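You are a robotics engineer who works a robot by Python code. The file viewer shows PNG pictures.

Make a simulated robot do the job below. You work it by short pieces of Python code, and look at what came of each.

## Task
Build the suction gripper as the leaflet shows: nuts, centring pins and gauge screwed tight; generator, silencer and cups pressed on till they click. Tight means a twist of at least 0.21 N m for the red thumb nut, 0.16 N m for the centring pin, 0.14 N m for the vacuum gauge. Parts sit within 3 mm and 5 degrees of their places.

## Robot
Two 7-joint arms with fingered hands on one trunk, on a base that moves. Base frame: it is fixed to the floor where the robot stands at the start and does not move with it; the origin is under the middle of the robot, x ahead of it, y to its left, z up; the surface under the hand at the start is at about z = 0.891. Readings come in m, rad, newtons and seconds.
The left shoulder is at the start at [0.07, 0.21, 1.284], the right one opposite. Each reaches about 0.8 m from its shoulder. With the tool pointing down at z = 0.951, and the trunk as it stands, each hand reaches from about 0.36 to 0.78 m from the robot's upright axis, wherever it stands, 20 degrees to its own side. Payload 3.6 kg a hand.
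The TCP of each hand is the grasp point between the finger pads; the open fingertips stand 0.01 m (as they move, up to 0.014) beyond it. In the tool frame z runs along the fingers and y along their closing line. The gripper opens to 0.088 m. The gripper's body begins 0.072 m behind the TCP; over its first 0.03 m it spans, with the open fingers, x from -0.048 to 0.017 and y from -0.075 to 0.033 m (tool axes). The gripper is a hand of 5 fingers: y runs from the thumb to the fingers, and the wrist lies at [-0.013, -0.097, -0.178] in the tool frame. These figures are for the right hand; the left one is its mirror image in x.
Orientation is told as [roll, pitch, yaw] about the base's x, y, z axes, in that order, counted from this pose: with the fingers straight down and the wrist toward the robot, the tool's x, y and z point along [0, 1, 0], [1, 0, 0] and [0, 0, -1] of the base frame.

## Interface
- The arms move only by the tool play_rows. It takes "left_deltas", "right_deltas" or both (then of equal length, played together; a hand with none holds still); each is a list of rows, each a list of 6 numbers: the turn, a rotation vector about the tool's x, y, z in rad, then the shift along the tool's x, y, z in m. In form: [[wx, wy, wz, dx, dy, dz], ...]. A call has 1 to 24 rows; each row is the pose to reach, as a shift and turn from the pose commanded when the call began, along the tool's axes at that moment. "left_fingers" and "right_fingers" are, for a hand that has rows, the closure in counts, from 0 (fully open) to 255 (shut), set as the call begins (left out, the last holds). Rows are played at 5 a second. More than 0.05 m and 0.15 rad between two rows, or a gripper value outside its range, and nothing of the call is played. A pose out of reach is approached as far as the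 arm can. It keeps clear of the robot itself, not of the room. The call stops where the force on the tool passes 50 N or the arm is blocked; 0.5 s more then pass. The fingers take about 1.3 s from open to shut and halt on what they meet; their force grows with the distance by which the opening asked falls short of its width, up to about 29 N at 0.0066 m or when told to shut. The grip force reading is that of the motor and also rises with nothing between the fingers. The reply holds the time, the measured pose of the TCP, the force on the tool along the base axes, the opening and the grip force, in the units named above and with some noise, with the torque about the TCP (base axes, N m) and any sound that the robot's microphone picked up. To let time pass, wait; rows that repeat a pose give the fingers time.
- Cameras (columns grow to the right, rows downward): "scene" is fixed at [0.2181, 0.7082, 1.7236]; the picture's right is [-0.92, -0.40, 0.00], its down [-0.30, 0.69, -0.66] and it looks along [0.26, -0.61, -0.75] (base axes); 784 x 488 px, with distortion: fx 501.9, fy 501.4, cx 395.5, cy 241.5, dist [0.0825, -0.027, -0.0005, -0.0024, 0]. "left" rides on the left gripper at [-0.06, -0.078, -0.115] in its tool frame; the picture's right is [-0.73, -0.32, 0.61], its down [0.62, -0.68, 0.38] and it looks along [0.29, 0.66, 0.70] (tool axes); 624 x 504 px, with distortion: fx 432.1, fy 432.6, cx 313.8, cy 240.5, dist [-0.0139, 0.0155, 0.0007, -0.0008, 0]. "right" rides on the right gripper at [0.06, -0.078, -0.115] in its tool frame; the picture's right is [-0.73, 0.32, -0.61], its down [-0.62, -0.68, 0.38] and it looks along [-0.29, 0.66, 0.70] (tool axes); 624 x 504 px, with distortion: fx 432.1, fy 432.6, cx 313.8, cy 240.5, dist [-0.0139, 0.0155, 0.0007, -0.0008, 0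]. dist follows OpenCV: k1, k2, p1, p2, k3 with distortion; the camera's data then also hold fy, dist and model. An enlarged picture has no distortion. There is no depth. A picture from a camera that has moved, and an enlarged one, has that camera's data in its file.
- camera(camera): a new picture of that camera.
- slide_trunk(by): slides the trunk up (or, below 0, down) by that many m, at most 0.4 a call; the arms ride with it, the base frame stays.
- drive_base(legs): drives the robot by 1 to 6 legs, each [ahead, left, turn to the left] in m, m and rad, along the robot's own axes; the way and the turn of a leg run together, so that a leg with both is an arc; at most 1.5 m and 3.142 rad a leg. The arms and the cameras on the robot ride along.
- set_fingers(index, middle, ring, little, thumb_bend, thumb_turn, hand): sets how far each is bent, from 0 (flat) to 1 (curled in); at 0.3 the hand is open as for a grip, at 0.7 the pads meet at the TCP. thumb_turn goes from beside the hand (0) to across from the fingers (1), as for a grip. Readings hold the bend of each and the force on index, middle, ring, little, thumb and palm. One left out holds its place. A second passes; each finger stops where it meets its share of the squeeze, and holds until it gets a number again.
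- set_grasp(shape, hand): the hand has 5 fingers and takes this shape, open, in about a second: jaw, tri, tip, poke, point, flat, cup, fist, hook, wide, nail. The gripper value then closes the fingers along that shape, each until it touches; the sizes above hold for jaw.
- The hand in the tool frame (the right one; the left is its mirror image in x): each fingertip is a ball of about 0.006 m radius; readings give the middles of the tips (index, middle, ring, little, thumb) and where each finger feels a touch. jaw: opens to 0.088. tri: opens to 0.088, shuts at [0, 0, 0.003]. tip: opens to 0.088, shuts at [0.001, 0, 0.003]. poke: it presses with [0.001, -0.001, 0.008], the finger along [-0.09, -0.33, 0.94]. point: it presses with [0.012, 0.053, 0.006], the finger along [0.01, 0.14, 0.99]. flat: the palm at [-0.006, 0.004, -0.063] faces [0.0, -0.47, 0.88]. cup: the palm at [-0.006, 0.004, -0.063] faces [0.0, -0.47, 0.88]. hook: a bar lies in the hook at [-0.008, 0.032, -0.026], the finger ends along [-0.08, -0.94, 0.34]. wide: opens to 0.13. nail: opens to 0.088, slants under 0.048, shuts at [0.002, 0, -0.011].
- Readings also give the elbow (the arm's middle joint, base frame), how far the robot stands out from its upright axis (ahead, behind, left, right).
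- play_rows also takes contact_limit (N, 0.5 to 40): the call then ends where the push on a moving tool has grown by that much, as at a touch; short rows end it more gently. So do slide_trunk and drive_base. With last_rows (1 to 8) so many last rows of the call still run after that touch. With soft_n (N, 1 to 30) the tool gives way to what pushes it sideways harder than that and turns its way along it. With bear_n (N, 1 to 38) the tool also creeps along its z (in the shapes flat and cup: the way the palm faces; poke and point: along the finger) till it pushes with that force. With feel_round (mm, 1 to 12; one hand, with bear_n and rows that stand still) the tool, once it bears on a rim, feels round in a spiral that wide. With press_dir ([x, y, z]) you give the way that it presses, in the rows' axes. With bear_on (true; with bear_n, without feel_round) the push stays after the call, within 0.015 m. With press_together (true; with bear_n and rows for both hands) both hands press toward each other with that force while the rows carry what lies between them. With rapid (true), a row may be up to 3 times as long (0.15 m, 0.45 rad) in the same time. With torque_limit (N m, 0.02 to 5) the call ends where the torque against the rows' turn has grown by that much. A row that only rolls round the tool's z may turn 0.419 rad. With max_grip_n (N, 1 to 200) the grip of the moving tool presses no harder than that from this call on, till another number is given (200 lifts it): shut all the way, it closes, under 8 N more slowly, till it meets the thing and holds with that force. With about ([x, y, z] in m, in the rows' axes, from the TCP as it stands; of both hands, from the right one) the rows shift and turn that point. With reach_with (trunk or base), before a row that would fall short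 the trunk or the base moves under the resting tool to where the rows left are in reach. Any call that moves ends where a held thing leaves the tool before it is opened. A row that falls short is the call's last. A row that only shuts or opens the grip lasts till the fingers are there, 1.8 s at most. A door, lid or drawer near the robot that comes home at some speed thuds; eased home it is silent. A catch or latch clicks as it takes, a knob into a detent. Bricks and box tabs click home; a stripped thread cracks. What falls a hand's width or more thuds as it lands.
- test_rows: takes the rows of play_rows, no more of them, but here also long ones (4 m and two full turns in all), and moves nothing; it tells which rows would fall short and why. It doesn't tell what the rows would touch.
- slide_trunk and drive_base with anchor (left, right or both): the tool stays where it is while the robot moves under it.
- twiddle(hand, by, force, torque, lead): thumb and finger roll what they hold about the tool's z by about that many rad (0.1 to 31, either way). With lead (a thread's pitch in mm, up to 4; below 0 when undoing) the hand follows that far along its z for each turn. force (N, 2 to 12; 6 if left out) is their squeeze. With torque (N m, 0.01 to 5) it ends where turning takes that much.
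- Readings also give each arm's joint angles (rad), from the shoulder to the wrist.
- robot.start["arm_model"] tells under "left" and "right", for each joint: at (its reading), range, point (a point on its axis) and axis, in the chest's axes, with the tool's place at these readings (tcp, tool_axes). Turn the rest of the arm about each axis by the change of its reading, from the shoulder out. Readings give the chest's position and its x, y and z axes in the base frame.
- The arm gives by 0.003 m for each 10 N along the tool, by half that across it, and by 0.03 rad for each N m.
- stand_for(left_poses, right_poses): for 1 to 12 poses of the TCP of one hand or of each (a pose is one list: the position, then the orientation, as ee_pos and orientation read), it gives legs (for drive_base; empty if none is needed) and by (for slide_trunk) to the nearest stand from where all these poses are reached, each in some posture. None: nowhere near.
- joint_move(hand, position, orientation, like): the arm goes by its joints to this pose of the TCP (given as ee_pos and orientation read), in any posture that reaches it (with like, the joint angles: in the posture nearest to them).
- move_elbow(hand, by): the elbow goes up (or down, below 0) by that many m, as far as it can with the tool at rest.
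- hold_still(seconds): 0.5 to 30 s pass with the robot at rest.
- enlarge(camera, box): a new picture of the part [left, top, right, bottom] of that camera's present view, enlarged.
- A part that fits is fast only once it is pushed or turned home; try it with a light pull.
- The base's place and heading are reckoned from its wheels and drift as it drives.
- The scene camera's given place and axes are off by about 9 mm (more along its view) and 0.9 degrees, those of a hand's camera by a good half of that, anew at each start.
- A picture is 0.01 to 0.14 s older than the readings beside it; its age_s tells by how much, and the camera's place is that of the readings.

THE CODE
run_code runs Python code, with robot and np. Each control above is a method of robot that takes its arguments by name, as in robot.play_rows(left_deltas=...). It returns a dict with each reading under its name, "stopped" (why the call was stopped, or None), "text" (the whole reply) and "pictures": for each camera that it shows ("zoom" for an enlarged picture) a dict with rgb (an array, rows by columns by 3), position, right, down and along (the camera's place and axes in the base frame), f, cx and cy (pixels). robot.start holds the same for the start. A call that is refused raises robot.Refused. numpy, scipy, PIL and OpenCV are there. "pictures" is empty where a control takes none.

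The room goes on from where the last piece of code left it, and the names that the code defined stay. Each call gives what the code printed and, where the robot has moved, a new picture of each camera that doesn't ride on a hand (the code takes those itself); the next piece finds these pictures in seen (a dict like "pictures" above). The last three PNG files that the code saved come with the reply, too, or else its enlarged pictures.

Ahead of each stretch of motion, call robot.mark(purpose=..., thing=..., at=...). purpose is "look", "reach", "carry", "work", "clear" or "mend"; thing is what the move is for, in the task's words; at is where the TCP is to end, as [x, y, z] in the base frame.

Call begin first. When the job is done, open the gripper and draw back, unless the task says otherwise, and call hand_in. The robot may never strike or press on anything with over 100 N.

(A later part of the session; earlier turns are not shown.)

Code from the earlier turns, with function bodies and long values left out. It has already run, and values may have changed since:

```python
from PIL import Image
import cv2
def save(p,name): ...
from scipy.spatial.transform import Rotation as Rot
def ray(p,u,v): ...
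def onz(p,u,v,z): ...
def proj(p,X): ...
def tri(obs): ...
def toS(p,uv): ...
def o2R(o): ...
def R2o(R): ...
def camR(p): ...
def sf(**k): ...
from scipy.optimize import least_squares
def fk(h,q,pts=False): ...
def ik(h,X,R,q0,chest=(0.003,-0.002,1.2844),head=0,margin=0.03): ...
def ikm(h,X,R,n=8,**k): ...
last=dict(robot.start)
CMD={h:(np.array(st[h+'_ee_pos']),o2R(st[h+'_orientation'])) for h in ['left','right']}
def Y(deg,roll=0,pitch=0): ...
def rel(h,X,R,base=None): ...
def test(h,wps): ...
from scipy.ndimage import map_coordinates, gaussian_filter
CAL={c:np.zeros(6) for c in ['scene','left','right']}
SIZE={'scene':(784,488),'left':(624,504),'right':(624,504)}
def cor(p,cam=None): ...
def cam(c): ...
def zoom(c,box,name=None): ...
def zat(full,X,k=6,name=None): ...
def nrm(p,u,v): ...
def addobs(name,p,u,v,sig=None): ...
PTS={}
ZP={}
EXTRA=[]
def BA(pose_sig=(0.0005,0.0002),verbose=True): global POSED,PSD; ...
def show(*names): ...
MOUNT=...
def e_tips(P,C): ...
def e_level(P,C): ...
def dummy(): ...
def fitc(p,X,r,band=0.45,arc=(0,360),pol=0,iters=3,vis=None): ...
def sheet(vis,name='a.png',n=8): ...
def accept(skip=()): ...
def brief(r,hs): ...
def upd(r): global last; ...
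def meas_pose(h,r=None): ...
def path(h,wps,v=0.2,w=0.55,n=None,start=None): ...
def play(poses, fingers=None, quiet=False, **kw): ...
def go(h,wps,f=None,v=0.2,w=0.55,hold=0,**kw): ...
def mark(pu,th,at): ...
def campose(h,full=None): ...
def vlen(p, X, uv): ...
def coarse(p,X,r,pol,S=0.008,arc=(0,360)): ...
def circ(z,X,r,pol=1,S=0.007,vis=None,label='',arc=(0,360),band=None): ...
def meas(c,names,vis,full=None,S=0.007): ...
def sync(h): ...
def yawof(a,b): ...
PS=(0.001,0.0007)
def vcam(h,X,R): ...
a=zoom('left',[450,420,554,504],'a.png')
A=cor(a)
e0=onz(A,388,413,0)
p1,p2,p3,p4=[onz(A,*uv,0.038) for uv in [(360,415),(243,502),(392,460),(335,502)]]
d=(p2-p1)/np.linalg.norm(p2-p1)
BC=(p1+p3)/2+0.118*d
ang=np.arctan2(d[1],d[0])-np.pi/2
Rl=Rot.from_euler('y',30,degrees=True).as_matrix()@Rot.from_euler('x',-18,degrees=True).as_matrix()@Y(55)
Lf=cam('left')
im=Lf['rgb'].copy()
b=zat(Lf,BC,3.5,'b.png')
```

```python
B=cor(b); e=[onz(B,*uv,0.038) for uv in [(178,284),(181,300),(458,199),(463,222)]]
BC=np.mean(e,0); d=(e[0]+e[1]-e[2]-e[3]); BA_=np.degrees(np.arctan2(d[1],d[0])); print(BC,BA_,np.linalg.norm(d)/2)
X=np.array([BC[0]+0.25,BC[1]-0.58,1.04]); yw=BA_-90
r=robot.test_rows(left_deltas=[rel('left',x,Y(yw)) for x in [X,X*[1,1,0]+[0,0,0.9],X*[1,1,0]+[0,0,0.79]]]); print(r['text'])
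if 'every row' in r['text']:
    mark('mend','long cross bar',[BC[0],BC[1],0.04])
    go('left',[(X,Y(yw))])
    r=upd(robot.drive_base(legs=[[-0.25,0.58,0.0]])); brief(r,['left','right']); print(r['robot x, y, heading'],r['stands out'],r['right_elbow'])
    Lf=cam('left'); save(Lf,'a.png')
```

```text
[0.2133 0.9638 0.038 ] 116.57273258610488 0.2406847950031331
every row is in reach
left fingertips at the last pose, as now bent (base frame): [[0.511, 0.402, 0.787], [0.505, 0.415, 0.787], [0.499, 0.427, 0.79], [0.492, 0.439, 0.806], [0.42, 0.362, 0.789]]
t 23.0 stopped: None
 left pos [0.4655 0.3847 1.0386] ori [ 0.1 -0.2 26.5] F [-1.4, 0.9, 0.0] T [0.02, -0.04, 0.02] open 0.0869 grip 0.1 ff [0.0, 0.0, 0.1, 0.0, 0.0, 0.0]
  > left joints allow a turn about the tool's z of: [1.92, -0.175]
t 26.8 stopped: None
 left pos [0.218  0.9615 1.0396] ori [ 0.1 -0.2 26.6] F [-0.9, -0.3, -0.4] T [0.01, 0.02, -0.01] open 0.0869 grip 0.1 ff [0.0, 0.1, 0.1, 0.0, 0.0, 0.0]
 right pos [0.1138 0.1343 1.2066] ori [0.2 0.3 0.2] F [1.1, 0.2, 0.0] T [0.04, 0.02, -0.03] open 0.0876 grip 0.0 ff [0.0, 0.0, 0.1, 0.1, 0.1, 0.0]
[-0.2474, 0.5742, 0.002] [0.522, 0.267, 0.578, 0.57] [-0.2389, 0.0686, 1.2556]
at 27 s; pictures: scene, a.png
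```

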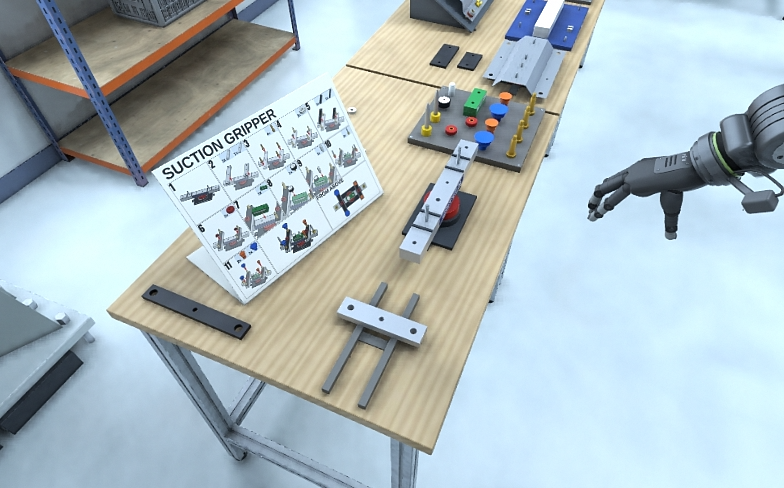

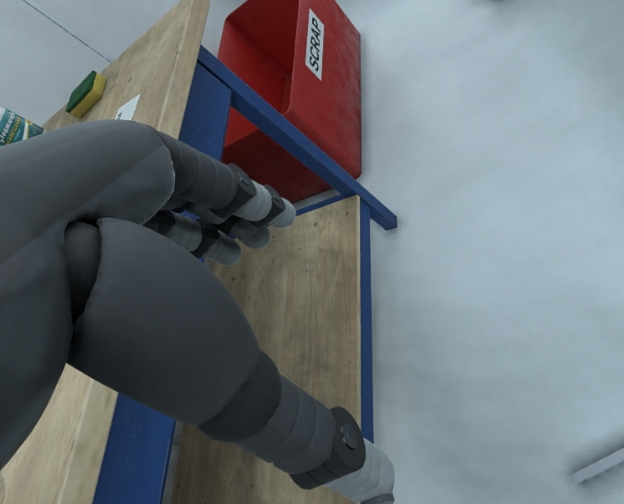

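```python
r=upd(robot.slide_trunk(by=-0.4)); brief(r,['left'])
if not r['stopped']:
    r=upd(robot.slide_trunk(by=-0.38)); brief(r,['left','right'])
    CMD['left']=meas_pose('left'); CMD['right']=meas_pose('right')
    go('left',[([BC[0],BC[1],0.11],Y(yw))],v=0.15)
    Lf=cam('left'); save(Lf,'a.png'); print(last['left_elbow'],last['left_joint angles'])
```

```text
t 32.2 stopped: None
 left pos [0.2169 0.9628 0.6396] ori [ 0.1 -0.2 26.6] F [-1.4, 0.8, -0.1] T [-0.02, 0.02, -0.02] open 0.0869 grip 0.0 ff [0.1, 0.1, 0.0, 0.0, 0.1, 0.1]
t 37.8 stopped: None
 left pos [0.2165 0.9622 0.2603] ori [ 0.1 -0.2 26.6] F [-0.6, 0.2, -0.3] T [-0.01, 0.05, -0.01] open 0.0869 grip 0.0 ff [0.1, 0.0, 0.1, 0.1, 0.0, 0.1]
 right pos [0.1124 0.1371 0.4294] ori [0.1 0.2 0.2] F [-0.2, -0.7, 0.8] T [-0.02, 0.01, -0.01] open 0.0876 grip 0.1 ff [0.0, 0.0, 0.0, 0.0, 0.0, 0.0]
t 40.3 stopped: None
 left pos [0.2156 0.9641 0.1092] ori [ 0.1 -0.2 26.5] F [-0.4, 0.2, -0.1] T [0.0, -0.02, -0.02] open 0.0869 grip 0.0 ff [0.1, 0.0, 0.1, 0.0, 0.1, 0.0]
  > left joints allow a turn about the tool's z of: [0.698, -0.524]
[-0.1137, 1.0658, 0.3947] [0.377, 1.218, -0.89, 1.887, 0.403, -1.016, 1.384]
at 40 s; pictures: scene, a.png
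```

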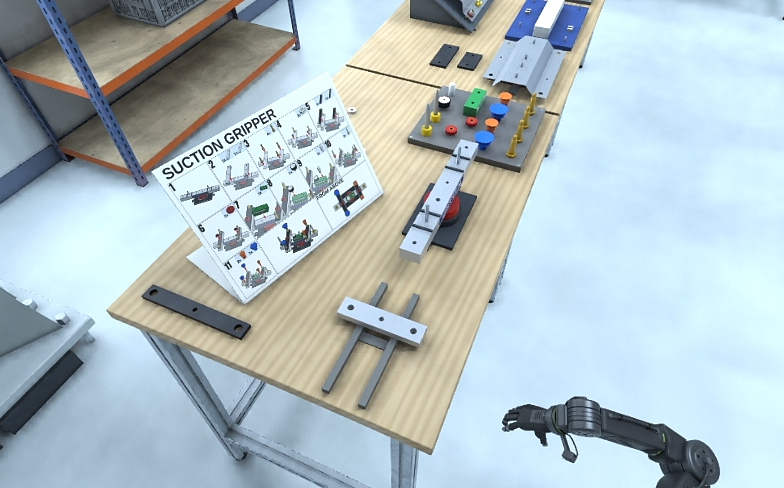

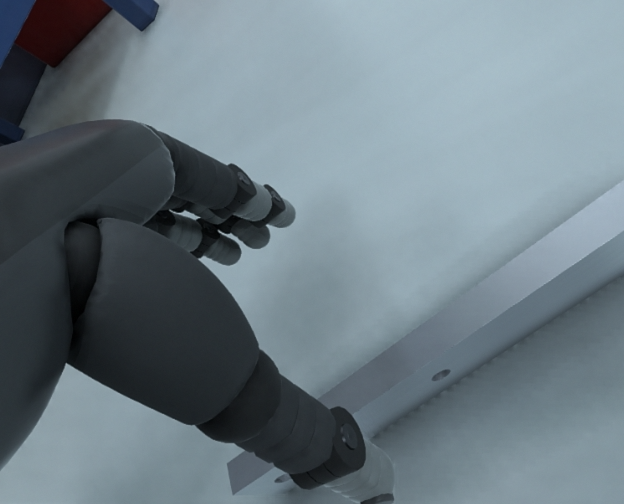

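```python
Q=cor(Lf); Rh=Y(yw); t0=campose('left',Lf)[0]
a=zoom('left',[380,290,530,411],'a.png'); A=cor(a)
for n,uv,z in [('far0',(227,462),.038),('far1',(620,183),.038),('near0',(232,495),.038),('near1',(623,228),.038),('hole',(441,375),.019),('foot0',(385,432),0),('foot1',(623,272),0)]:
    X=onz(Q,*uv,z); print(n,X,Rh.T@(X-t0))
```

```text
far0 [0.17   1.0746 0.038 ] [0.1186 0.0091 0.0714]
far1 [0.2727 0.8698 0.038 ] [-0.1105  0.0093  0.0714]
near0 [0.155  1.0679 0.038 ] [ 0.1194 -0.0074  0.0714]
near1 [0.2539 0.8734 0.038 ] [-0.0989 -0.0059  0.0714]
hole [0.2101 0.9569 0.019 ] [-0.0046 -0.0077  0.0904]
foot0 [0.1872 0.9979 0.    ] [ 0.0423 -0.0098  0.1094]
foot1 [0.2507 0.8777 0.    ] [-0.0936 -0.0068  0.1094]
at 40 s; pictures: a.png
```

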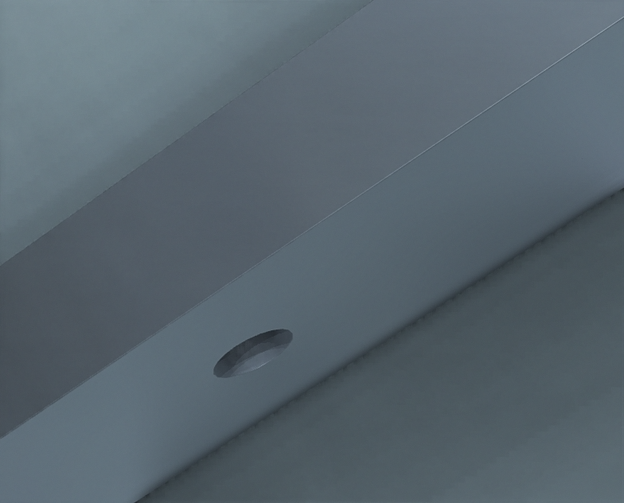

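```python
sync('left'); t0=CMD['left'][0].copy(); Rh=Y(yw)
def T(x,y,z): X=t0+Rh@np.array([x,y,0]); X[2]=z; return X
mark('mend','long cross bar',T(-0.004,-0.027,0.045))
go('left',[(T(-0.004,-0.025,0.06),Rh),(T(-0.004,-0.027,0.0335),Rh)],v=0.1,quiet=True)
go('left',[(T(-0.004,-0.055,0.0335),Rh)],v=0.04,contact_limit=8)
go('left',[(T(-0.004,-0.027,0.045),Rh)],v=0.08)
Lf=cam('left'); save(Lf,'a.png')
```

```text
t 44.2 stopped: stopped in row 6 (left hand): the force on the tool changed by as much as was asked; the commanded pose now lies on the row's line, as far along as the tool got
 left pos [0.1732 0.9378 0.0352] ori [ 0.1 -2.9 27. ] F [-1.0, 0.3, -0.3] T [0.06, 0.01, -0.01] open 0.0687 grip 0.1 ff [0.0, 0.1, 0.0, 0.1, 0.0, 0.1]
  > left joints allow a turn about the tool's z of: [0.873, -0.524]
  > stopped in row 6 (left hand): the force on the tool changed by as much as was asked; the commanded pose now lies on the row's line, as far along as the tool got
t 46.0 stopped: None
 left pos [0.1932 0.95   0.0465] ori [-0.1  0.6 26.4] F [-0.5, 0.0, -0.2] T [-0.03, 0.01, -0.01] open 0.0816 grip 0.0 ff [0.0, 0.0, 0.0, 0.0, 0.0, 0.0]
  > left joints allow a turn about the tool's z of: [0.698, -0.524]
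at 46 s; pictures: scene, a.png
```

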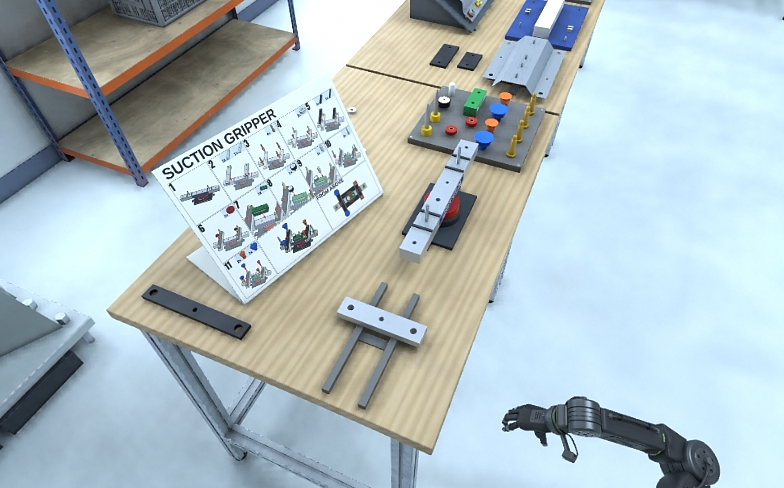

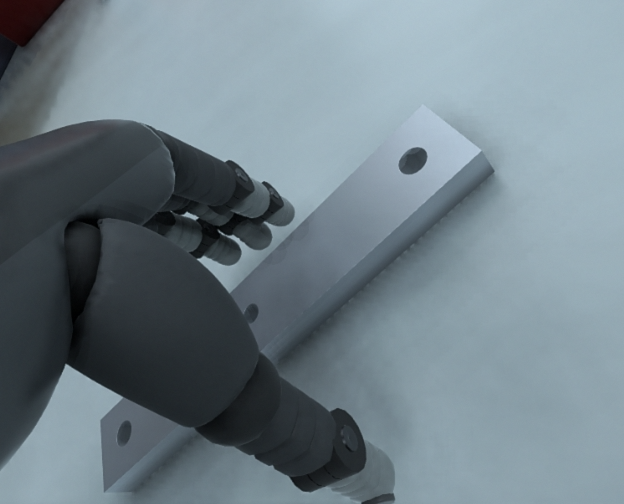

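```python
print(last['left_fingertips'],last['left_bend'])
def hole(full,uv,z,r,pol=1,S=0.004,vis=None,label='',arc=(0,360)):
    X=onz(cor(full),*uv,z); H=SIZE[full['cam']][1]; rp=(r+S)*full['f']/np.linalg.norm(X-full['position'])
    zz=zat(full,X,k=min(6,H/(3*rp))); X,r2,uv,res=circ(zz,X,r,pol,S,vis,label,arc=arc); print(label,X,'r %.2f res %.2f'%(r2*1e3,res*1e3)); return X,zz,uv
vis=[]
h1=hole(Lf,(412,160),0.016,0.0063,vis=vis); h2=hole(Lf,(124,433),0.016,0.0063,vis=vis); h3=hole(Lf,(251,312),0.016,0.0047,vis=vis)
print(np.linalg.norm(h1[0]-h2[0]),(h1[0]+h2[0])/2); d=h2[0]-h1[0]; print(np.degrees(np.arctan2(d[1],d[0]))-90); print(campose('left',Lf)[0])
sheet(vis,'a.png',3); save(h1[1],'b.png')
```

```text
[[-0.0045, 0.0499, 0.0024], [0.0087, 0.0489, 0.0036], [0.0225, 0.0506, 0.0], [0.0355, 0.049, -0.0163], [-0.0004, -0.0501, 0.0012]] [0.3, 0.3, 0.3, 0.3, 0.34, 0.97]
 [0.2641 0.9202 0.016 ] r 6.57 res 0.02
 [0.16   1.0967 0.016 ] r 6.50 res 0.03
 [0.2121 1.0084 0.016 ] r 4.90 res 0.03
0.20487392552883515 [0.2121 1.0085 0.016 ]
30.517848058518865
[0.1929 0.9487 0.0467]
at 48 s; pictures: a.png, b.png
```

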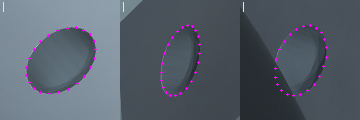

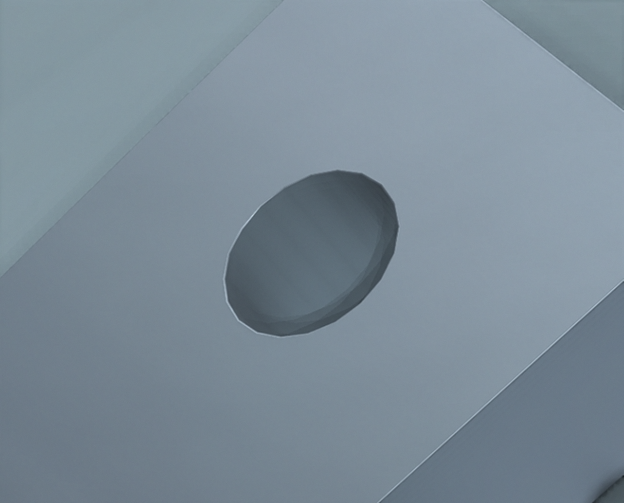

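```python
def scalefit(full,A,B,L):
    c=cor(full)['position']; k=L/np.linalg.norm(A-B); return c+(A-c)*k,c+(B-c)*k
A_,B_=scalefit(Lf,h1[0],h2[0],0.199); M=(A_+B_)/2; print(A_,B_,M)
yw=30.5; Rh=Y(yw); sync('left')
go('left',[(np.r_[M[:2],0.042]+Rh@[-0.003,0,0],Rh)],f=70,v=0.08,hold=2)
Lf=cam('left'); save(Lf,'a.png'); vis=[]
hh=[hole(Lf,proj(cor(Lf),X)[0],M[2],r,vis=vis) for X,r in [(A_,0.0063),(B_,0.0063),(M,0.0047)]]
print(np.linalg.norm(hh[0][0]-hh[1][0]),(hh[0][0]+hh[1][0])/2); d=hh[1][0]-hh[0][0]; print(np.degrees(np.arctan2(d[1],d[0]))-90); print(campose('left',Lf)[0])
for o,n in zip([h1,h2,h3],hh): print(tri([(cor(o[1]),*o[2]),(cor(n[1]),*n[2])]))
print(last['left_fingertips'])
```

```text
[0.2608 0.9185 0.02  ] [0.1598 1.09   0.02  ] [0.2103 1.0042 0.02  ]
t 52.1 stopped: None
 left pos [0.2114 1.0029 0.0393] ori [-0.2  0.4 30.5] F [-0.3, 0.2, -0.2] T [0.01, 0.0, 0.01] open 0.0638 grip 0.1 ff [0.0, 0.0, 0.1, 0.0, 0.0, 0.0]
  > left joints allow a turn about the tool's z of: [0.524, -0.698]
  > left_mean force: [-0.14, 0.08, 0.45]
 [0.261  0.9198 0.02  ] r 6.40 res 0.02
 [0.1593 1.0919 0.02  ] r 6.39 res 0.03
 [0.2102 1.0057 0.02  ] r 4.82 res 0.02
0.19988934574299835 [0.2101 1.0059 0.02  ]
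30.57920702164337
[0.2114 1.0026 0.0418]
(array([0.2634, 0.92  , 0.0166]), [np.float64(0.00016944755959081634), np.float64(0.00016944755959073755)])
(array([0.1595, 1.0932, 0.0186]), [np.float64(0.0005665845015831381), np.float64(0.0005665845015830815)])
(array([0.2114, 1.0077, 0.0169]), [np.float64(0.00041063582090708733), np.float64(0.00041063582090713915)])
[[-0.0055, 0.0376, 0.0031], [0.0089, 0.0372, 0.003], [0.0228, 0.0397, 0.0004], [0.0346, 0.0386, -0.0109], [0.0001, -0.039, 0.0026]]
at 52 s; pictures: scene, a.png
```

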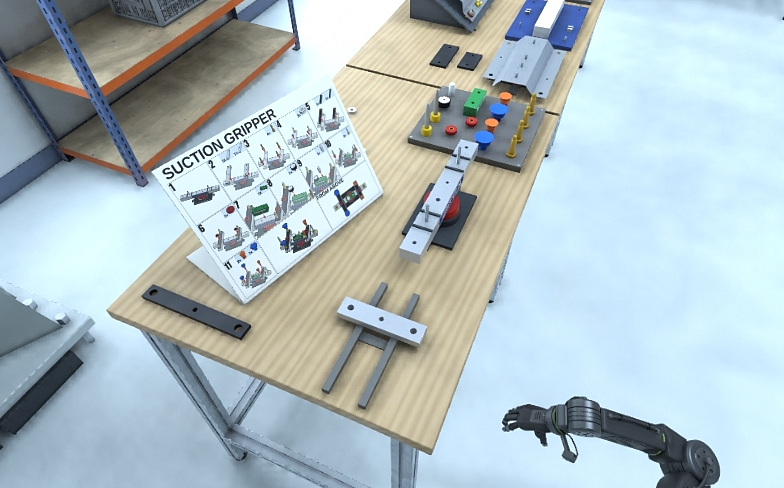

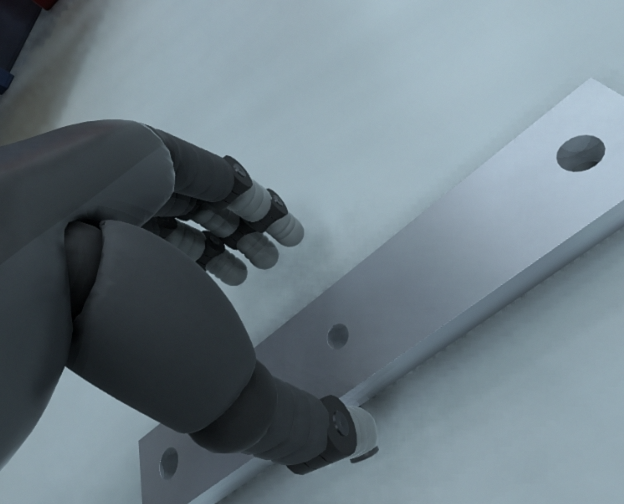

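```python
M=(hh[0][0]+hh[1][0])/2; sync('left'); G=np.r_[M[:2],0.02]+Rh@[-0.004,0,0]
go('left',[(G,Rh)],v=0.08,quiet=True)
r=play({'left':[(G-[0,0,0.002*i],Rh) for i in range(1,10)]},contact_limit=2)
print(last['left_fingertips']); Lf=cam('left'); print(campose('left',Lf)[0]); vis=[]
cp=campose('left',Lf)
hh=[hole(Lf,proj(cor(Lf),X)[0],M[2],r,vis=vis) for X,r in [(hh[0][0],0.0063),(hh[1][0],0.0063)]]
A_,B_=scalefit(Lf,hh[0][0],hh[1][0],0.199); print('in tool',cp[1].T@(A_-cp[0]),cp[1].T@(B_-cp[0])); save(Lf,'a.png')
```

```text
t 54.9 stopped: stopped in row 7 (left hand): the force on the tool changed by as much as was asked; the commanded pose now lies on the row's line, as far along as the tool got
 left pos [0.2124 0.9992 0.0098] ori [-0.2 -0.2 30.6] F [-0.7, -0.7, 2.3] T [0.0, -0.05, 0.01] open 0.0638 grip 0.1 ff [0.1, 1.5, 0.1, 0.1, 0.0, 0.0]
  > left joints allow a turn about the tool's z of: [0.698, -0.873]
  > stopped in row 7 (left hand): the force on the tool changed by as much as was asked; the commanded pose now lies on the row's line, as far along as the tool got
  > left_touch: [-, [0.0077, 0.0379, 0.0101], -, -, -]
[[-0.0055, 0.0376, 0.0031], [0.0089, 0.0372, 0.003], [0.0228, 0.0397, 0.0004], [0.0346, 0.0386, -0.0109], [0.0001, -0.039, 0.0026]]
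[0.212  1.0023 0.0101]
 [0.26   0.9205 0.02  ] r 6.33 res 0.02
 [0.1597 1.0905 0.02  ] r 6.27 res 0.04
in tool [-0.0951  0.0006 -0.0091] [ 0.1039  0.0001 -0.0091]
at 55 s; pictures: scene, a.png
```

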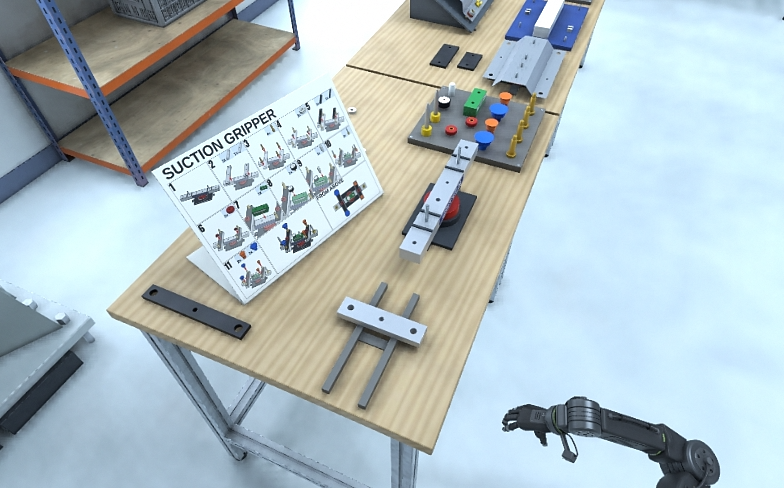

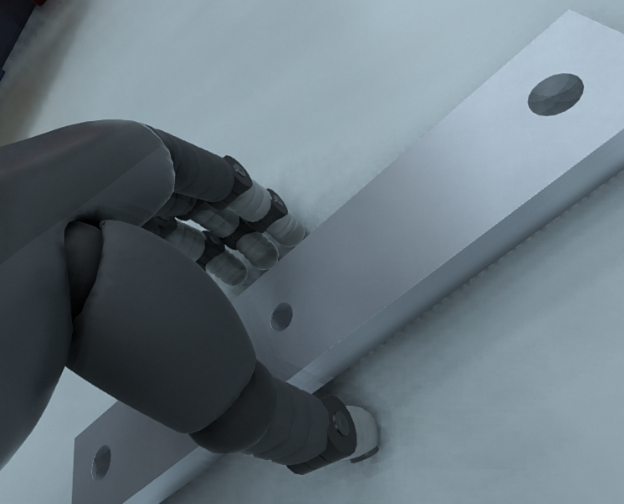

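```python
FLOOR=[nrm(h[1],*h[2]) for h in hh]
def toolray(h,xy,C=None):
    c=(C or CAL)[h]; t,R=MOUNT[h]; return t+R@c[3:],R@Rot.from_rotvec(c[:3]).apply(np.r_[xy,1])
def e_floor(P,C):
    X=[]
    for xy in FLOOR:
        o,d=toolray('left',xy,C); X.append(o+d*(-0.006-o[2])/d[2])
    return [(np.linalg.norm(X[0]-X[1])-np.linalg.norm(P['lF']-P['lN']))/0.001]
EXTRA[:]=[e_tips,e_level,e_floor]; ZP.pop('w1',None)
BA(PS); show('lM','lF','lN','bL','w1','studL'); print(e_floor(PTS,CAL),np.round(e_tips(PTS,CAL),1).ravel())
t0,R0_=CMD['left']
play({'left':[(t0+[0,0,0.0015],R0_)]*8},fingers={'left':255},max_grip_n=10)
print(last['left_fingertips'])
```

```text
scene [-4.2 -2.2 -0.9 -3.5  2.2  3.6] +- [1.5 2.2 1.9 2.3 1.8 2.2]
left [-5.6 -2.2 -1.   4.2  2.3  7.3] +- [1.9 1.8 1.7 0.8 0.9 0.9]
right [-2.   8.2 -4.6  0.3 -3.2 -3.1] +- [2.8 2.6 1.9 1.2 1.1 1.7]
n 93 rms 0.32 worst [('leafB', 'scene', np.float64(1.2)), ('leafB', 'left', np.float64(1.0)), ('st2', 'scene', np.float64(0.7)), ('bBig', 'scene', np.float64(0.6))] pose dev [0.36 0.43 0.36 0.51 0.37 0.43]
lM [0.4506 0.3855 0.911 ] [0.9 0.9 0.7]
lF [0.5503 0.3852 0.9111] [0.9 0.9 0.7]
lN [0.3506 0.3858 0.911 ] [1.  1.  0.7]
bL [0.4494 0.0896 0.9608] [0.7 0.7 0.8]
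w1 [ 0.7178 -0.2092  0.8885] [1.2 1.1 1.3]
studL [0.4493 0.0245 1.0076] [0.8 0.9 1.1]
[np.float64(0.4420288549812912)] [-0.3 -0.3 -0.1  0.4 -0.1 -0.7 -0.3 -0.2]
t 57.0 stopped: None
 left pos [0.2114 1.001  0.0108] ori [-0.3  0.  30.5] F [-0.4, -0.7, -0.3] T [0.01, -0.01, -0.06] open 0.0336 grip 9.8 ff [4.2, 4.1, 0.9, 0.2, 9.3, 0.0]
  > left joints allow a turn about the tool's z of: [0.698, -0.873]
  > left_mean force: [0.0, -0.04, 0.24]
  > left_touch: [[-0.0056, 0.0201, 0.0022], [0.0095, 0.0199, 0.0042], [0.0228, 0.0203, 0.0004], -, [-0.0001, -0.0195, 0.003]]
[[-0.0045, 0.0239, 0.0034], [0.0087, 0.0236, 0.0041], [0.0227, 0.0252, 0.0003], [0.0361, 0.0205, -0.0098], [-0.0004, -0.0244, 0.0032]]
at 57 s; pictures: scene
```

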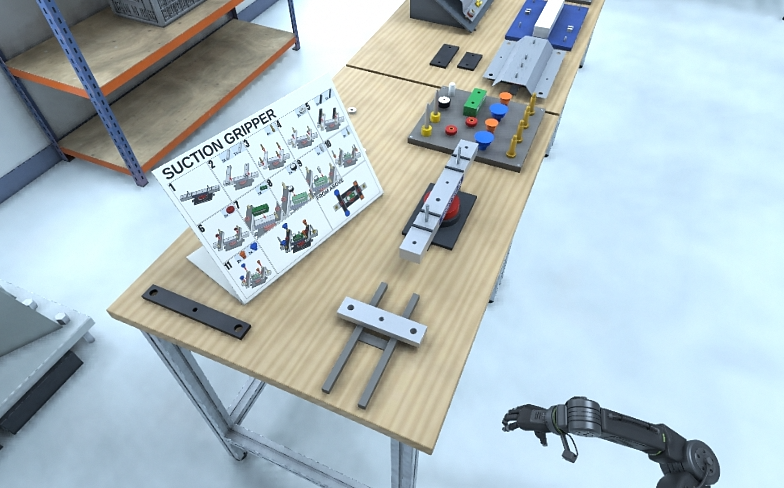

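```python
t0,R0_=CMD['left']
go('left',[(t0+[0,0,0.025],R0_)],v=0.04,hold=3)
print(last['left_fingertips'])
def toolcam(p):
    # the picture with its camera placed in the tool frame of its own hand
    h=p['cam']; q=dict(p); t,R=MOUNT[h]; q['position']=t.copy(); q['right'],q['down'],q['along']=R.T; return q
def barpose(h,guess,L,r=0.0063,rm=0.0047,pol=1,name='b.png'):
    # guess: (centre, direction) of the top face in the tool frame
    full=cam(h); cp=campose(h,full); c,d=guess; vis=[]; out=[]
    for s,rr in [(-L/2,r),(L/2,r),(0,rm)]:
        X=cp[0]+cp[1]@(np.array(c)+s*np.array(d)); X2,zz,uv=hole(full,proj(cor(full),X)[0],X[2],rr,pol=pol,S=0.008,vis=vis); out.append(toolray(h,nrm(zz,*uv)))
    def f(x):
        dd=np.array([1,x[3],x[4]]); dd/=np.linalg.norm(dd)
        return np.concatenate([np.cross(x[:3]+s*dd-o,v/np.linalg.norm(v)) for s,(o,v) in zip([-L/2,L/2,0],out)])*1e3
    s=least_squares(f,np.r_[c,0,0]); dd=np.array([1,s.x[3],s.x[4]]); dd/=np.linalg.norm(dd)
    print('centre',s.x[:3],'yaw,tilt',np.degrees(s.x[3:]),'res',np.abs(s.fun).max()); sheet(vis,name,3); return s.x[:3],dd,full
c,d,Lf=barpose('left',([0.004,0,-0.005],[1,0,0]),0.2); save(Lf,'a.png')
```

```text
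t 58.7 stopped: None
 left pos [0.2106 0.9998 0.0365] ori [-0.3  0.  30.5] F [-0.2, -0.1, -4.2] T [-0.05, -0.02, -0.02] open 0.0323 grip 10.2 ff [4.4, 3.5, 1.1, 0.0, 9.3, 0.0]
  > left joints allow a turn about the tool's z of: [0.698, -0.698]
  > left_mean force: [-0.15, -0.07, -4.14]
  > left_touch: [[-0.0063, 0.0206, 0.0023], [0.0088, 0.0206, 0.0045], [0.0237, 0.0206, -0.0002], -, [-0.0007, -0.0198, 0.003]]
[[-0.0063, 0.0241, 0.0034], [0.0106, 0.0241, 0.0034], [0.0232, 0.0243, 0.0009], [0.0361, 0.0205, -0.0098], [-0.0004, -0.0244, 0.0032]]
 [0.2656 0.9213 0.0427] r 6.81 res 0.14
 [0.1628 1.0937 0.0425] r 6.45 res 0.30
 [0.2092 0.9975 0.0426] r 4.81 res 0.22
centre [ 0.0014  0.005  -0.0022] yaw,tilt [-1.9748 -1.8237] res 4.669143397522668
at 59 s; pictures: scene, b.png, a.png
```

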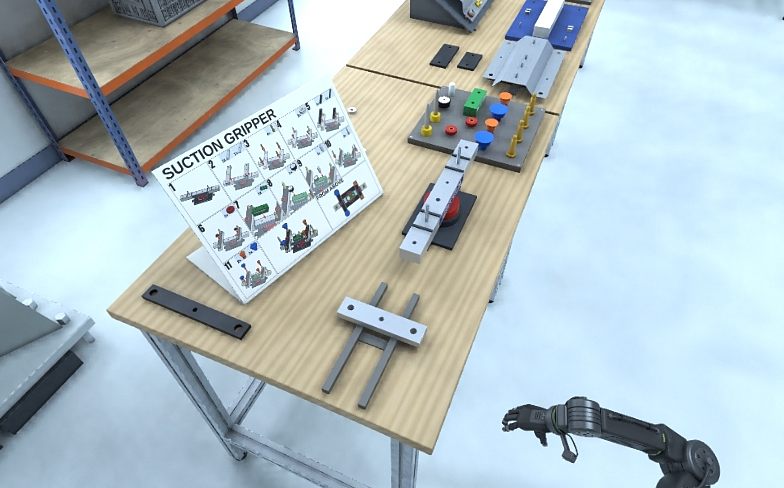

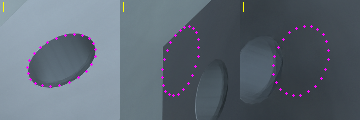

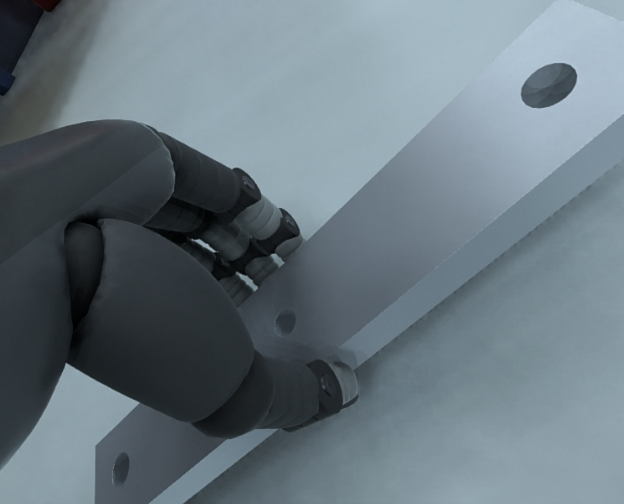

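```python
def edgefit(pics,model,x0,prior=None,rng_px=(14,7,4),draw=None,cal=None):
    # model(x)-> list of (N,3) polylines in the pictures' frame; pics are corrected pictures
    x=np.array(x0,float); ims=[gaussian_filter(p['rgb'].astype(float),(0.8,0.8,0)) for p in pics]
    for Rg in rng_px:
        M=[]
        for p,im in zip(pics,ims):
            Rp=Rg*max(1,p['f']/900); H,W=im.shape[:2]
            for ci,C in enumerate(model(x)):
                uv=proj(p,C); tg=np.gradient(uv,axis=0); tg/=np.linalg.norm(tg,axis=1,keepdims=True)+1e-9; n=np.c_[-tg[:,1],tg[:,0]]
                ok=(uv[:,0]>4)&(uv[:,0]<W-4)&(uv[:,1]>4)&(uv[:,1]<H-4)
                if 'mask' in p: ok&=p['mask'][np.clip(uv[:,1],0,H-1).astype(int),np.clip(uv[:,0],0,W-1).astype(int)]
                if ok.sum()<2: continue
                s=np.linspace(-Rp,Rp,41); Q=uv[:,None]+n[:,None]*s[None,:,None]
                pr=np.stack([map_coordinates(im[...,k],[Q[...,1].ravel(),Q[...,0].ravel()],order=1,mode='nearest') for k in range(3)],-1).reshape(len(uv),41,3)
                G=np.linalg.norm(np.gradient(pr,axis=1),axis=2)/(s[1]-s[0]); Gw=G*np.exp(-(s/Rp)**2*0.7); k=np.clip(Gw.argmax(1),1,39); i=np.arange(len(uv))
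                a,b,c=G[i,k-1],G[i,k],G[i,k+1]; off=np.clip(0.5*(a-c)/(a-2*b+c-1e-9),-1,1)
                E=uv+n*(s[k]+off*(s[1]-s[0]))[:,None]; w=np.clip(b/4,0,1)*ok
                M.append((p,ci,E,n,w))
        def f(x):
            Cs=model(x); r=[w*((proj(p,Cs[ci])-E)*n).sum(1)/max(1,p['f']/900) for p,ci,E,n,w in M]
            if prior: r.append(prior(x))
            return np.concatenate(r)
        sol=least_squares(f,x,loss='cauchy',f_scale=max(0.5,Rg/6),x_scale=1e-3); x=sol.x
    if draw:
        ts=[]
        for p in pics:
            im=np.clip(p['rgb']*1.25,0,255).astype(np.uint8).copy()
            for C in model(x):
                for u in proj(p,C)[::2]:
                    if np.abs(u).max()<2000: cv2.circle(im,(int(round(u[0])),int(round(u[1]))),1,(255,0,255),-1)
            ts.append(cv2.copyMakeBorder(im,0,504-im.shape[0],0,0,0))
        Image.fromarray(np.hstack(ts)).save(draw)
    return x
def ring(c,r,a0=0,a1=360,n=36): a=np.radians(np.linspace(a0,a1,n)); return np.array(c)+np.c_[np.cos(a),np.sin(a),0*a]*r
def line(a,b,n=24): return np.linspace(np.array(a,float),np.array(b,float),n)
def posed(Cs): return lambda x:[Rot.from_rotvec(x[3:6]).apply(C)+x[:3] for C in Cs]
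def barmodel(L,LL,W,Th,r,rm,side=-1):
    # tool frame of the left hand, z down; the camera sees the side at -y
    return [ring([-L/2,0,0],r),ring([L/2,0,0],r),ring([0,0,0],rm),line([-LL/2,W/2,0],[-0.025,W/2,0]),line([-LL/2,-W/2,0],[-0.02,-W/2,0]),line([-LL/2,-W/2,Th],[-0.03,-W/2,Th]),
            line([LL/2,W/2,0],[LL/2,-W/2,0],10),line([-LL/2,W/2,0],[-LL/2,-W/2,0],10)]
TC=cor(toolcam(Lf))
def pnp(p,X,uv,x0):
    return least_squares(lambda x:np.r_[(proj(p,Rot.from_rotvec(x[3:]).apply(X)+x[:3])-uv).ravel(),x[3]*1],x0,x_scale=1e-3).x
x=pnp(TC,np.array([[-.1,0,0],[0,0,0],[.1,0,0],[.119,.019,0]]),np.array([[548,85],[285,322],[121,469],[95,446]]),np.r_[0.004,0,-0.005,0,0,0]); print(x[:3],np.degrees(x[3:]))
LONG=barmodel(0.2,0.238,0.038,0.016,0.00635,0.00475)
x=edgefit([TC],posed(LONG),x,draw='a.png'); print(x[:3],np.degrees(x[3:]))
```

```text
[ 0.0052  0.0007 -0.004 ] [-2.3702 -3.7293 -0.972 ]
[ 0.0055  0.0003 -0.0044] [-2.5343 -4.0052 -0.7462]
at 59 s; pictures: a.png
```

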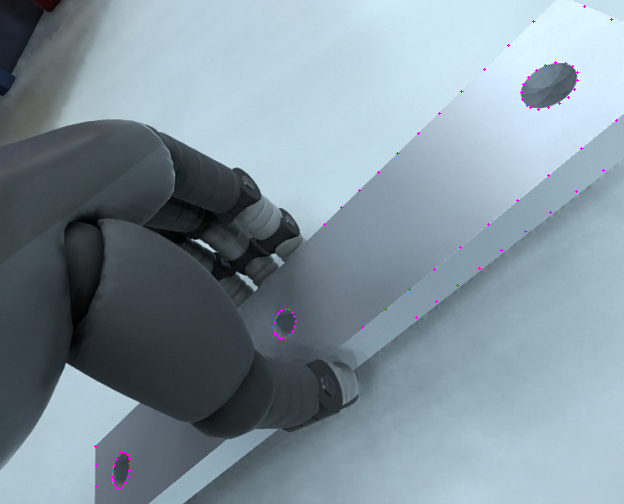

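```python
r=upd(robot.hold_still(seconds=2)); brief(r,['left'])
Lf=cam('left'); x=edgefit([cor(toolcam(Lf))],posed(LONG),x,draw='a.png'); print(x[:3],np.degrees(x[3:]))
```

```text
t 60.7 stopped: None
 left pos [0.2106 0.9999 0.0364] ori [-0.3  0.  30.5] F [-0.7, 0.3, -3.4] T [-0.01, -0.02, 0.01] open 0.0323 grip 10.2 ff [4.4, 3.6, 1.2, 0.0, 9.2, 0.0]
  > left_mean force: [0.01, 0.01, -3.7]
  > left_touch: [[-0.0063, 0.0199, 0.0032], [0.0096, 0.0203, 0.0042], [0.0235, 0.0198, -0.0003], -, [0.0008, -0.0203, 0.0032]]
[ 0.0055  0.0004 -0.0044] [-2.6063 -3.8833 -0.7117]
at 61 s; pictures: scene, a.png
```

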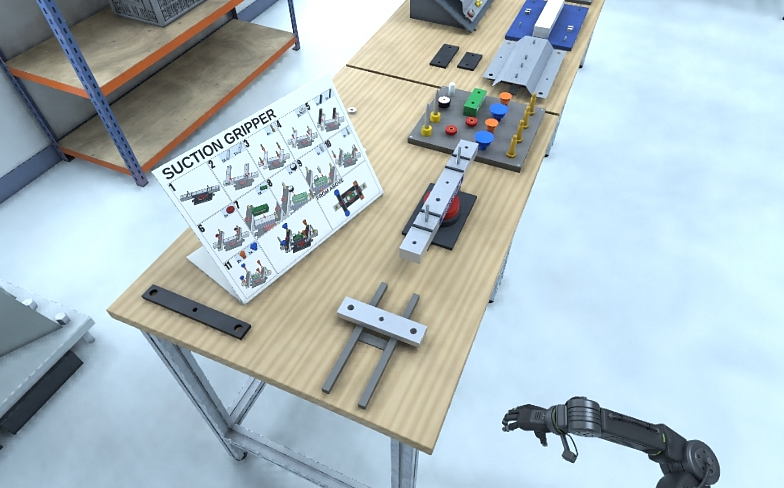

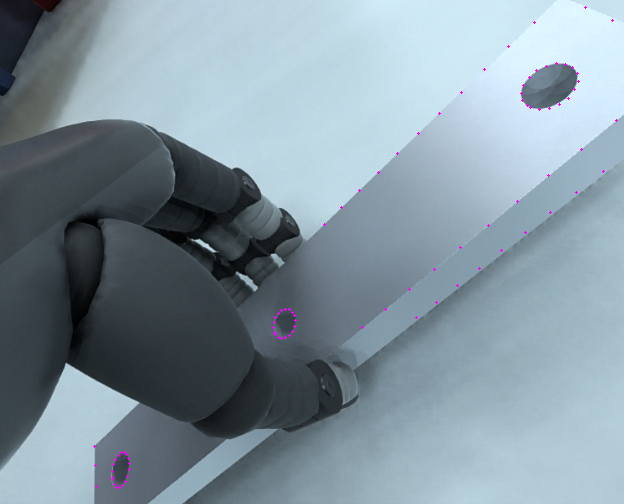

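```python
t0,R0_=CMD['left']
wps=[(t0+[0,-0.005,0.06],Y(15)),([0.2,0.93,0.30],Y(-90))]
test('left',wps)
mark('mend','long cross bar',[0.45,0.025,1.04])
r=go('left',wps,v=0.12,w=0.45)
if not r['stopped']:
    Lf=cam('left'); x=edgefit([cor(toolcam(Lf))],posed(LONG),x); print(x[:3],np.degrees(x[3:]))
    for by in [0.4,0.38]:
        r=upd(robot.slide_trunk(by=by)); brief(r,['left'])
        if r['stopped']: break
    Lf=cam('left'); x=edgefit([cor(toolcam(Lf))],posed(LONG),x,draw='a.png'); print(x[:3],np.degrees(x[3:])); print(r['robot x, y, heading'],r['chest position'],r['right_ee_pos'])
```

```text
every row is in reach
left fingertips at the last pose, as now bent (base frame): [[0.193, 0.908, 0.297], [0.209, 0.908, 0.297], [0.222, 0.908, 0.301], [0.235, 0.912, 0.311], [0.199, 0.956, 0.297]]
t 66.7 stopped: None
 left pos [0.1996 0.9331 0.3003] ori [ -0.1   0.  -89.8] F [-0.6, -0.4, -3.8] T [0.0, -0.01, -0.04] open 0.0327 grip 9.7 ff [4.2, 3.8, 1.1, 0.0, 9.2, 0.1]
  > left joints allow a turn about the tool's z of: [0.0, -2.094]
  > left_touch: [[-0.0047, 0.0199, 0.0034], [0.0088, 0.0201, 0.0034], [0.0228, 0.0189, 0.001], -, [0.002, -0.0201, 0.0021]]
[ 0.0063  0.0005 -0.0017] [-19.8672  -5.5005  -1.1733]
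t 72.5 stopped: None
 left pos [0.1999 0.9325 0.6985] ori [ -0.1   0.  -89.7] F [0.2, -1.0, -3.7] T [0.0, 0.06, 0.0] open 0.0322 grip 10.4 ff [4.6, 4.2, 0.5, 0.0, 8.9, 0.1]
  > left_touch: [[-0.0062, 0.0203, 0.0048], [0.01, 0.0203, 0.0041], [0.0221, 0.019, 0.003], -, [0.0007, -0.0205, 0.0031]]
t 77.6 stopped: None
 left pos [0.1995 0.9336 1.0794] ori [ -0.1   0.  -89.7] F [-1.0, 0.3, -4.7] T [-0.02, -0.01, -0.01] open 0.0328 grip 10.2 ff [4.9, 3.8, 0.8, 0.0, 9.4, 0.0]
  > left_touch: [[-0.0048, 0.0197, 0.0033], [0.0092, 0.0205, 0.0036], [0.0223, 0.0192, 0.0057], -, [-0.0001, -0.0198, 0.003]]
[ 0.0054 -0.001  -0.0004] [-33.039   -5.1313  -1.0806]
[-0.2475, 0.5743, 0.002] [-0.2457, 0.5772, 1.287] [0.1142, 0.1358, 1.2062]
at 78 s; pictures: scene, a.png
```

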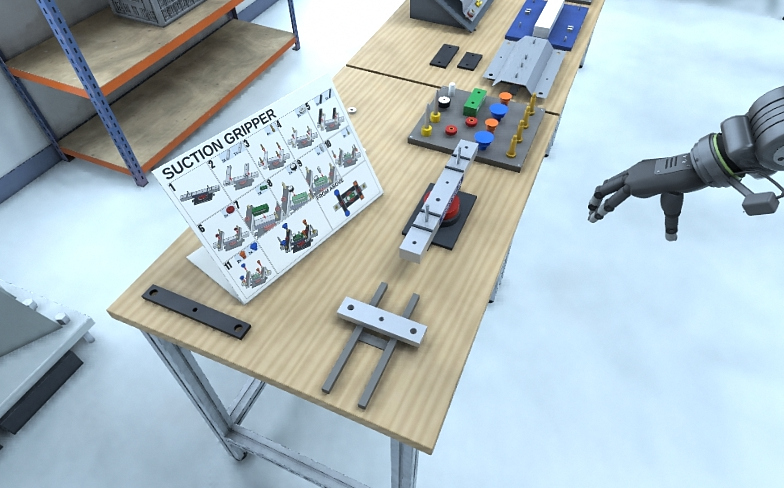

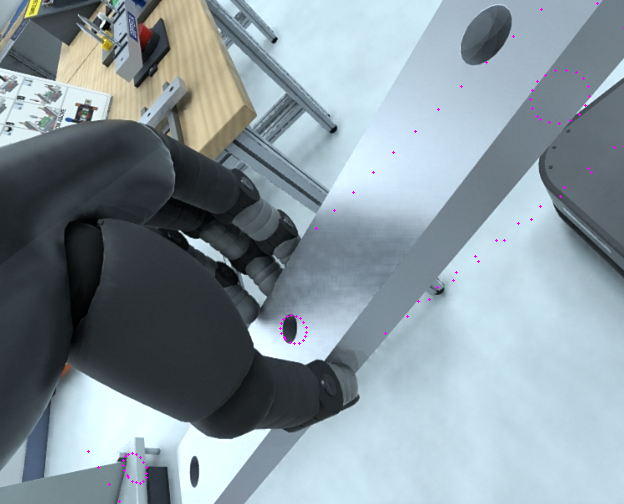

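```python
TC=cor(toolcam(Lf))
x=pnp(TC,np.array([[-.1,0,0],[0,0,0],[.1,0,0]]),np.array([[486,34],[290,329],[194,471]]),np.r_[0.004,0,-0.005,0,-0.3,0]); print(x[:3],np.degrees(x[3:]))
x=edgefit([TC],posed(LONG),x,draw='a.png'); print(x[:3],np.degrees(x[3:])); print(last['left_fingertips'])
Rb=Rot.from_rotvec(x[3:]).as_matrix()
for f in [[-0.0048, 0.0197, 0.0033], [0.0092, 0.0205, 0.0036], [0.0223, 0.0192, 0.0057], [-0.0001, -0.0198, 0.003]]: print(Rb.T@(np.array(f)-x[:3]))
```

```text
[ 0.0065 -0.     -0.0005] [ -0.     -20.7159  -2.0794]
[ 0.0068  0.0002 -0.0003] [ -0.9065 -20.6395  -2.2428]
[[-0.0044, 0.0237, 0.0031], [0.009, 0.0248, 0.0042], [0.0224, 0.0201, -0.0005], [0.0361, 0.0205, -0.0098], [-0.0004, -0.0244, 0.0032]]
[-0.0103  0.0189  0.0079]
[0.0029 0.0203 0.0033]
[0.0159 0.0195 0.0006]
[-0.0046 -0.0203  0.0051]
at 78 s; pictures: a.png
```

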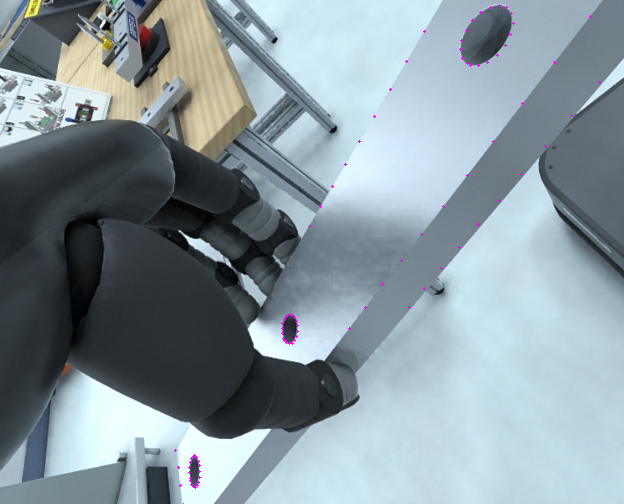

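```python
CMD['left']=meas_pose('left'); CMD['right']=meas_pose('right')
def inhand(h,model,x,draw=None,pts=None):
    full=cam(h); TC=cor(toolcam(full)); x=edgefit([TC],posed(model),x,rng_px=(24,12,6,3),draw=draw); print('in hand',x[:3],np.degrees(x[3:]).round(1)); return x,full
r=play({'left':[CMD['left']]*3},fingers={'left':255},max_grip_n=16)
x,Lf=inhand('left',LONG,x,'a.png')
```

```text
t 79.1 stopped: None
 left pos [0.1976 0.9337 1.0805] ori [ -0.1   0.  -89.7] F [0.4, -0.5, -3.7] T [0.02, 0.02, 0.01] open 0.0315 grip 15.7 ff [7.7, 6.0, 2.4, 0.1, 15.3, 0.0]
  > left joints allow a turn about the tool's z of: [0.0, -2.094]
  > left_mean force: [0.02, 0.04, -3.97]
  > left_touch: [[-0.0052, 0.0197, 0.0032], [0.0091, 0.0188, 0.0034], [0.0233, 0.0192, 0.0065], -, [0.0004, -0.0194, 0.0033]]
in hand [ 0.0068 -0.0002 -0.0003] [ -1.6 -20.1  -2.5]
at 79 s; pictures: scene, a.png
```

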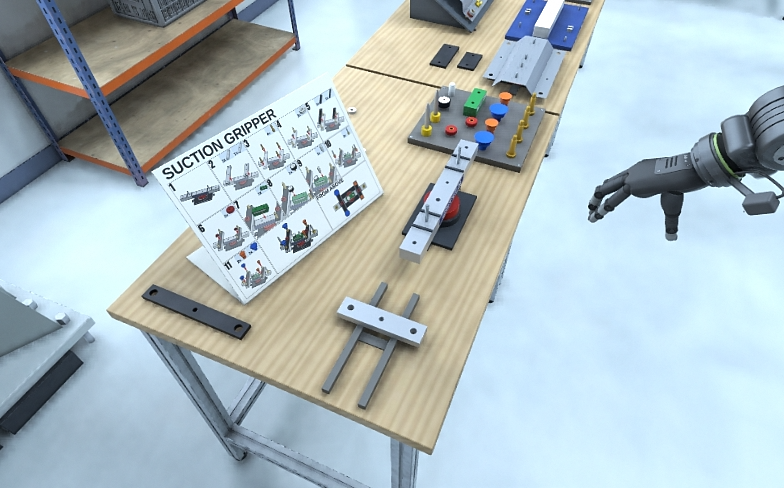

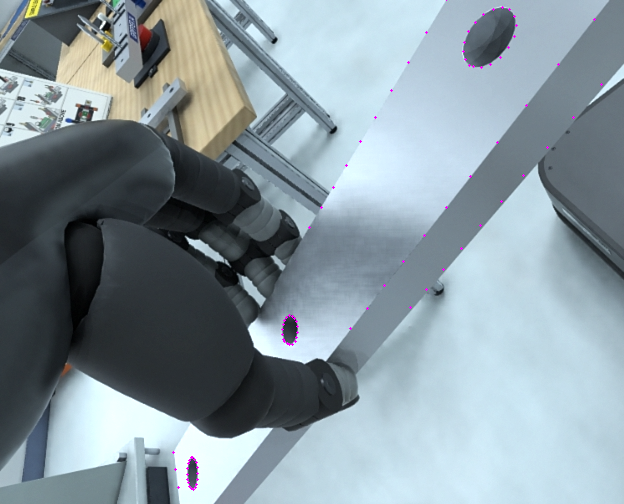

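```python
r=upd(robot.drive_base(legs=[[0.2475,-0.5743,0.0]],contact_limit=25)); brief(r,['left']); print(r['robot x, y, heading'])
x,Lf=inhand('left',LONG,x,'a.png')
```

```text
t 91.8 stopped: None
 left pos [0.4471 0.3675 1.0812] ori [ -0.1  -0.1 -89.5] F [-0.1, -0.2, -4.9] T [0.02, 0.0, 0.06] open 0.0306 grip 15.8 ff [8.0, 6.3, 1.6, 0.1, 15.2, 0.0]
  > left_touch: [[-0.0052, 0.0207, 0.0033], [0.0086, 0.0193, 0.0025], [0.0222, 0.0188, 0.0057], -, [0.0, -0.02, 0.0032]]
[0.0017, 0.0087, 0.003]
in hand [ 0.0068  0.     -0.0001] [ -1.2 -21.1  -1.8]
at 92 s; pictures: scene, a.png
```

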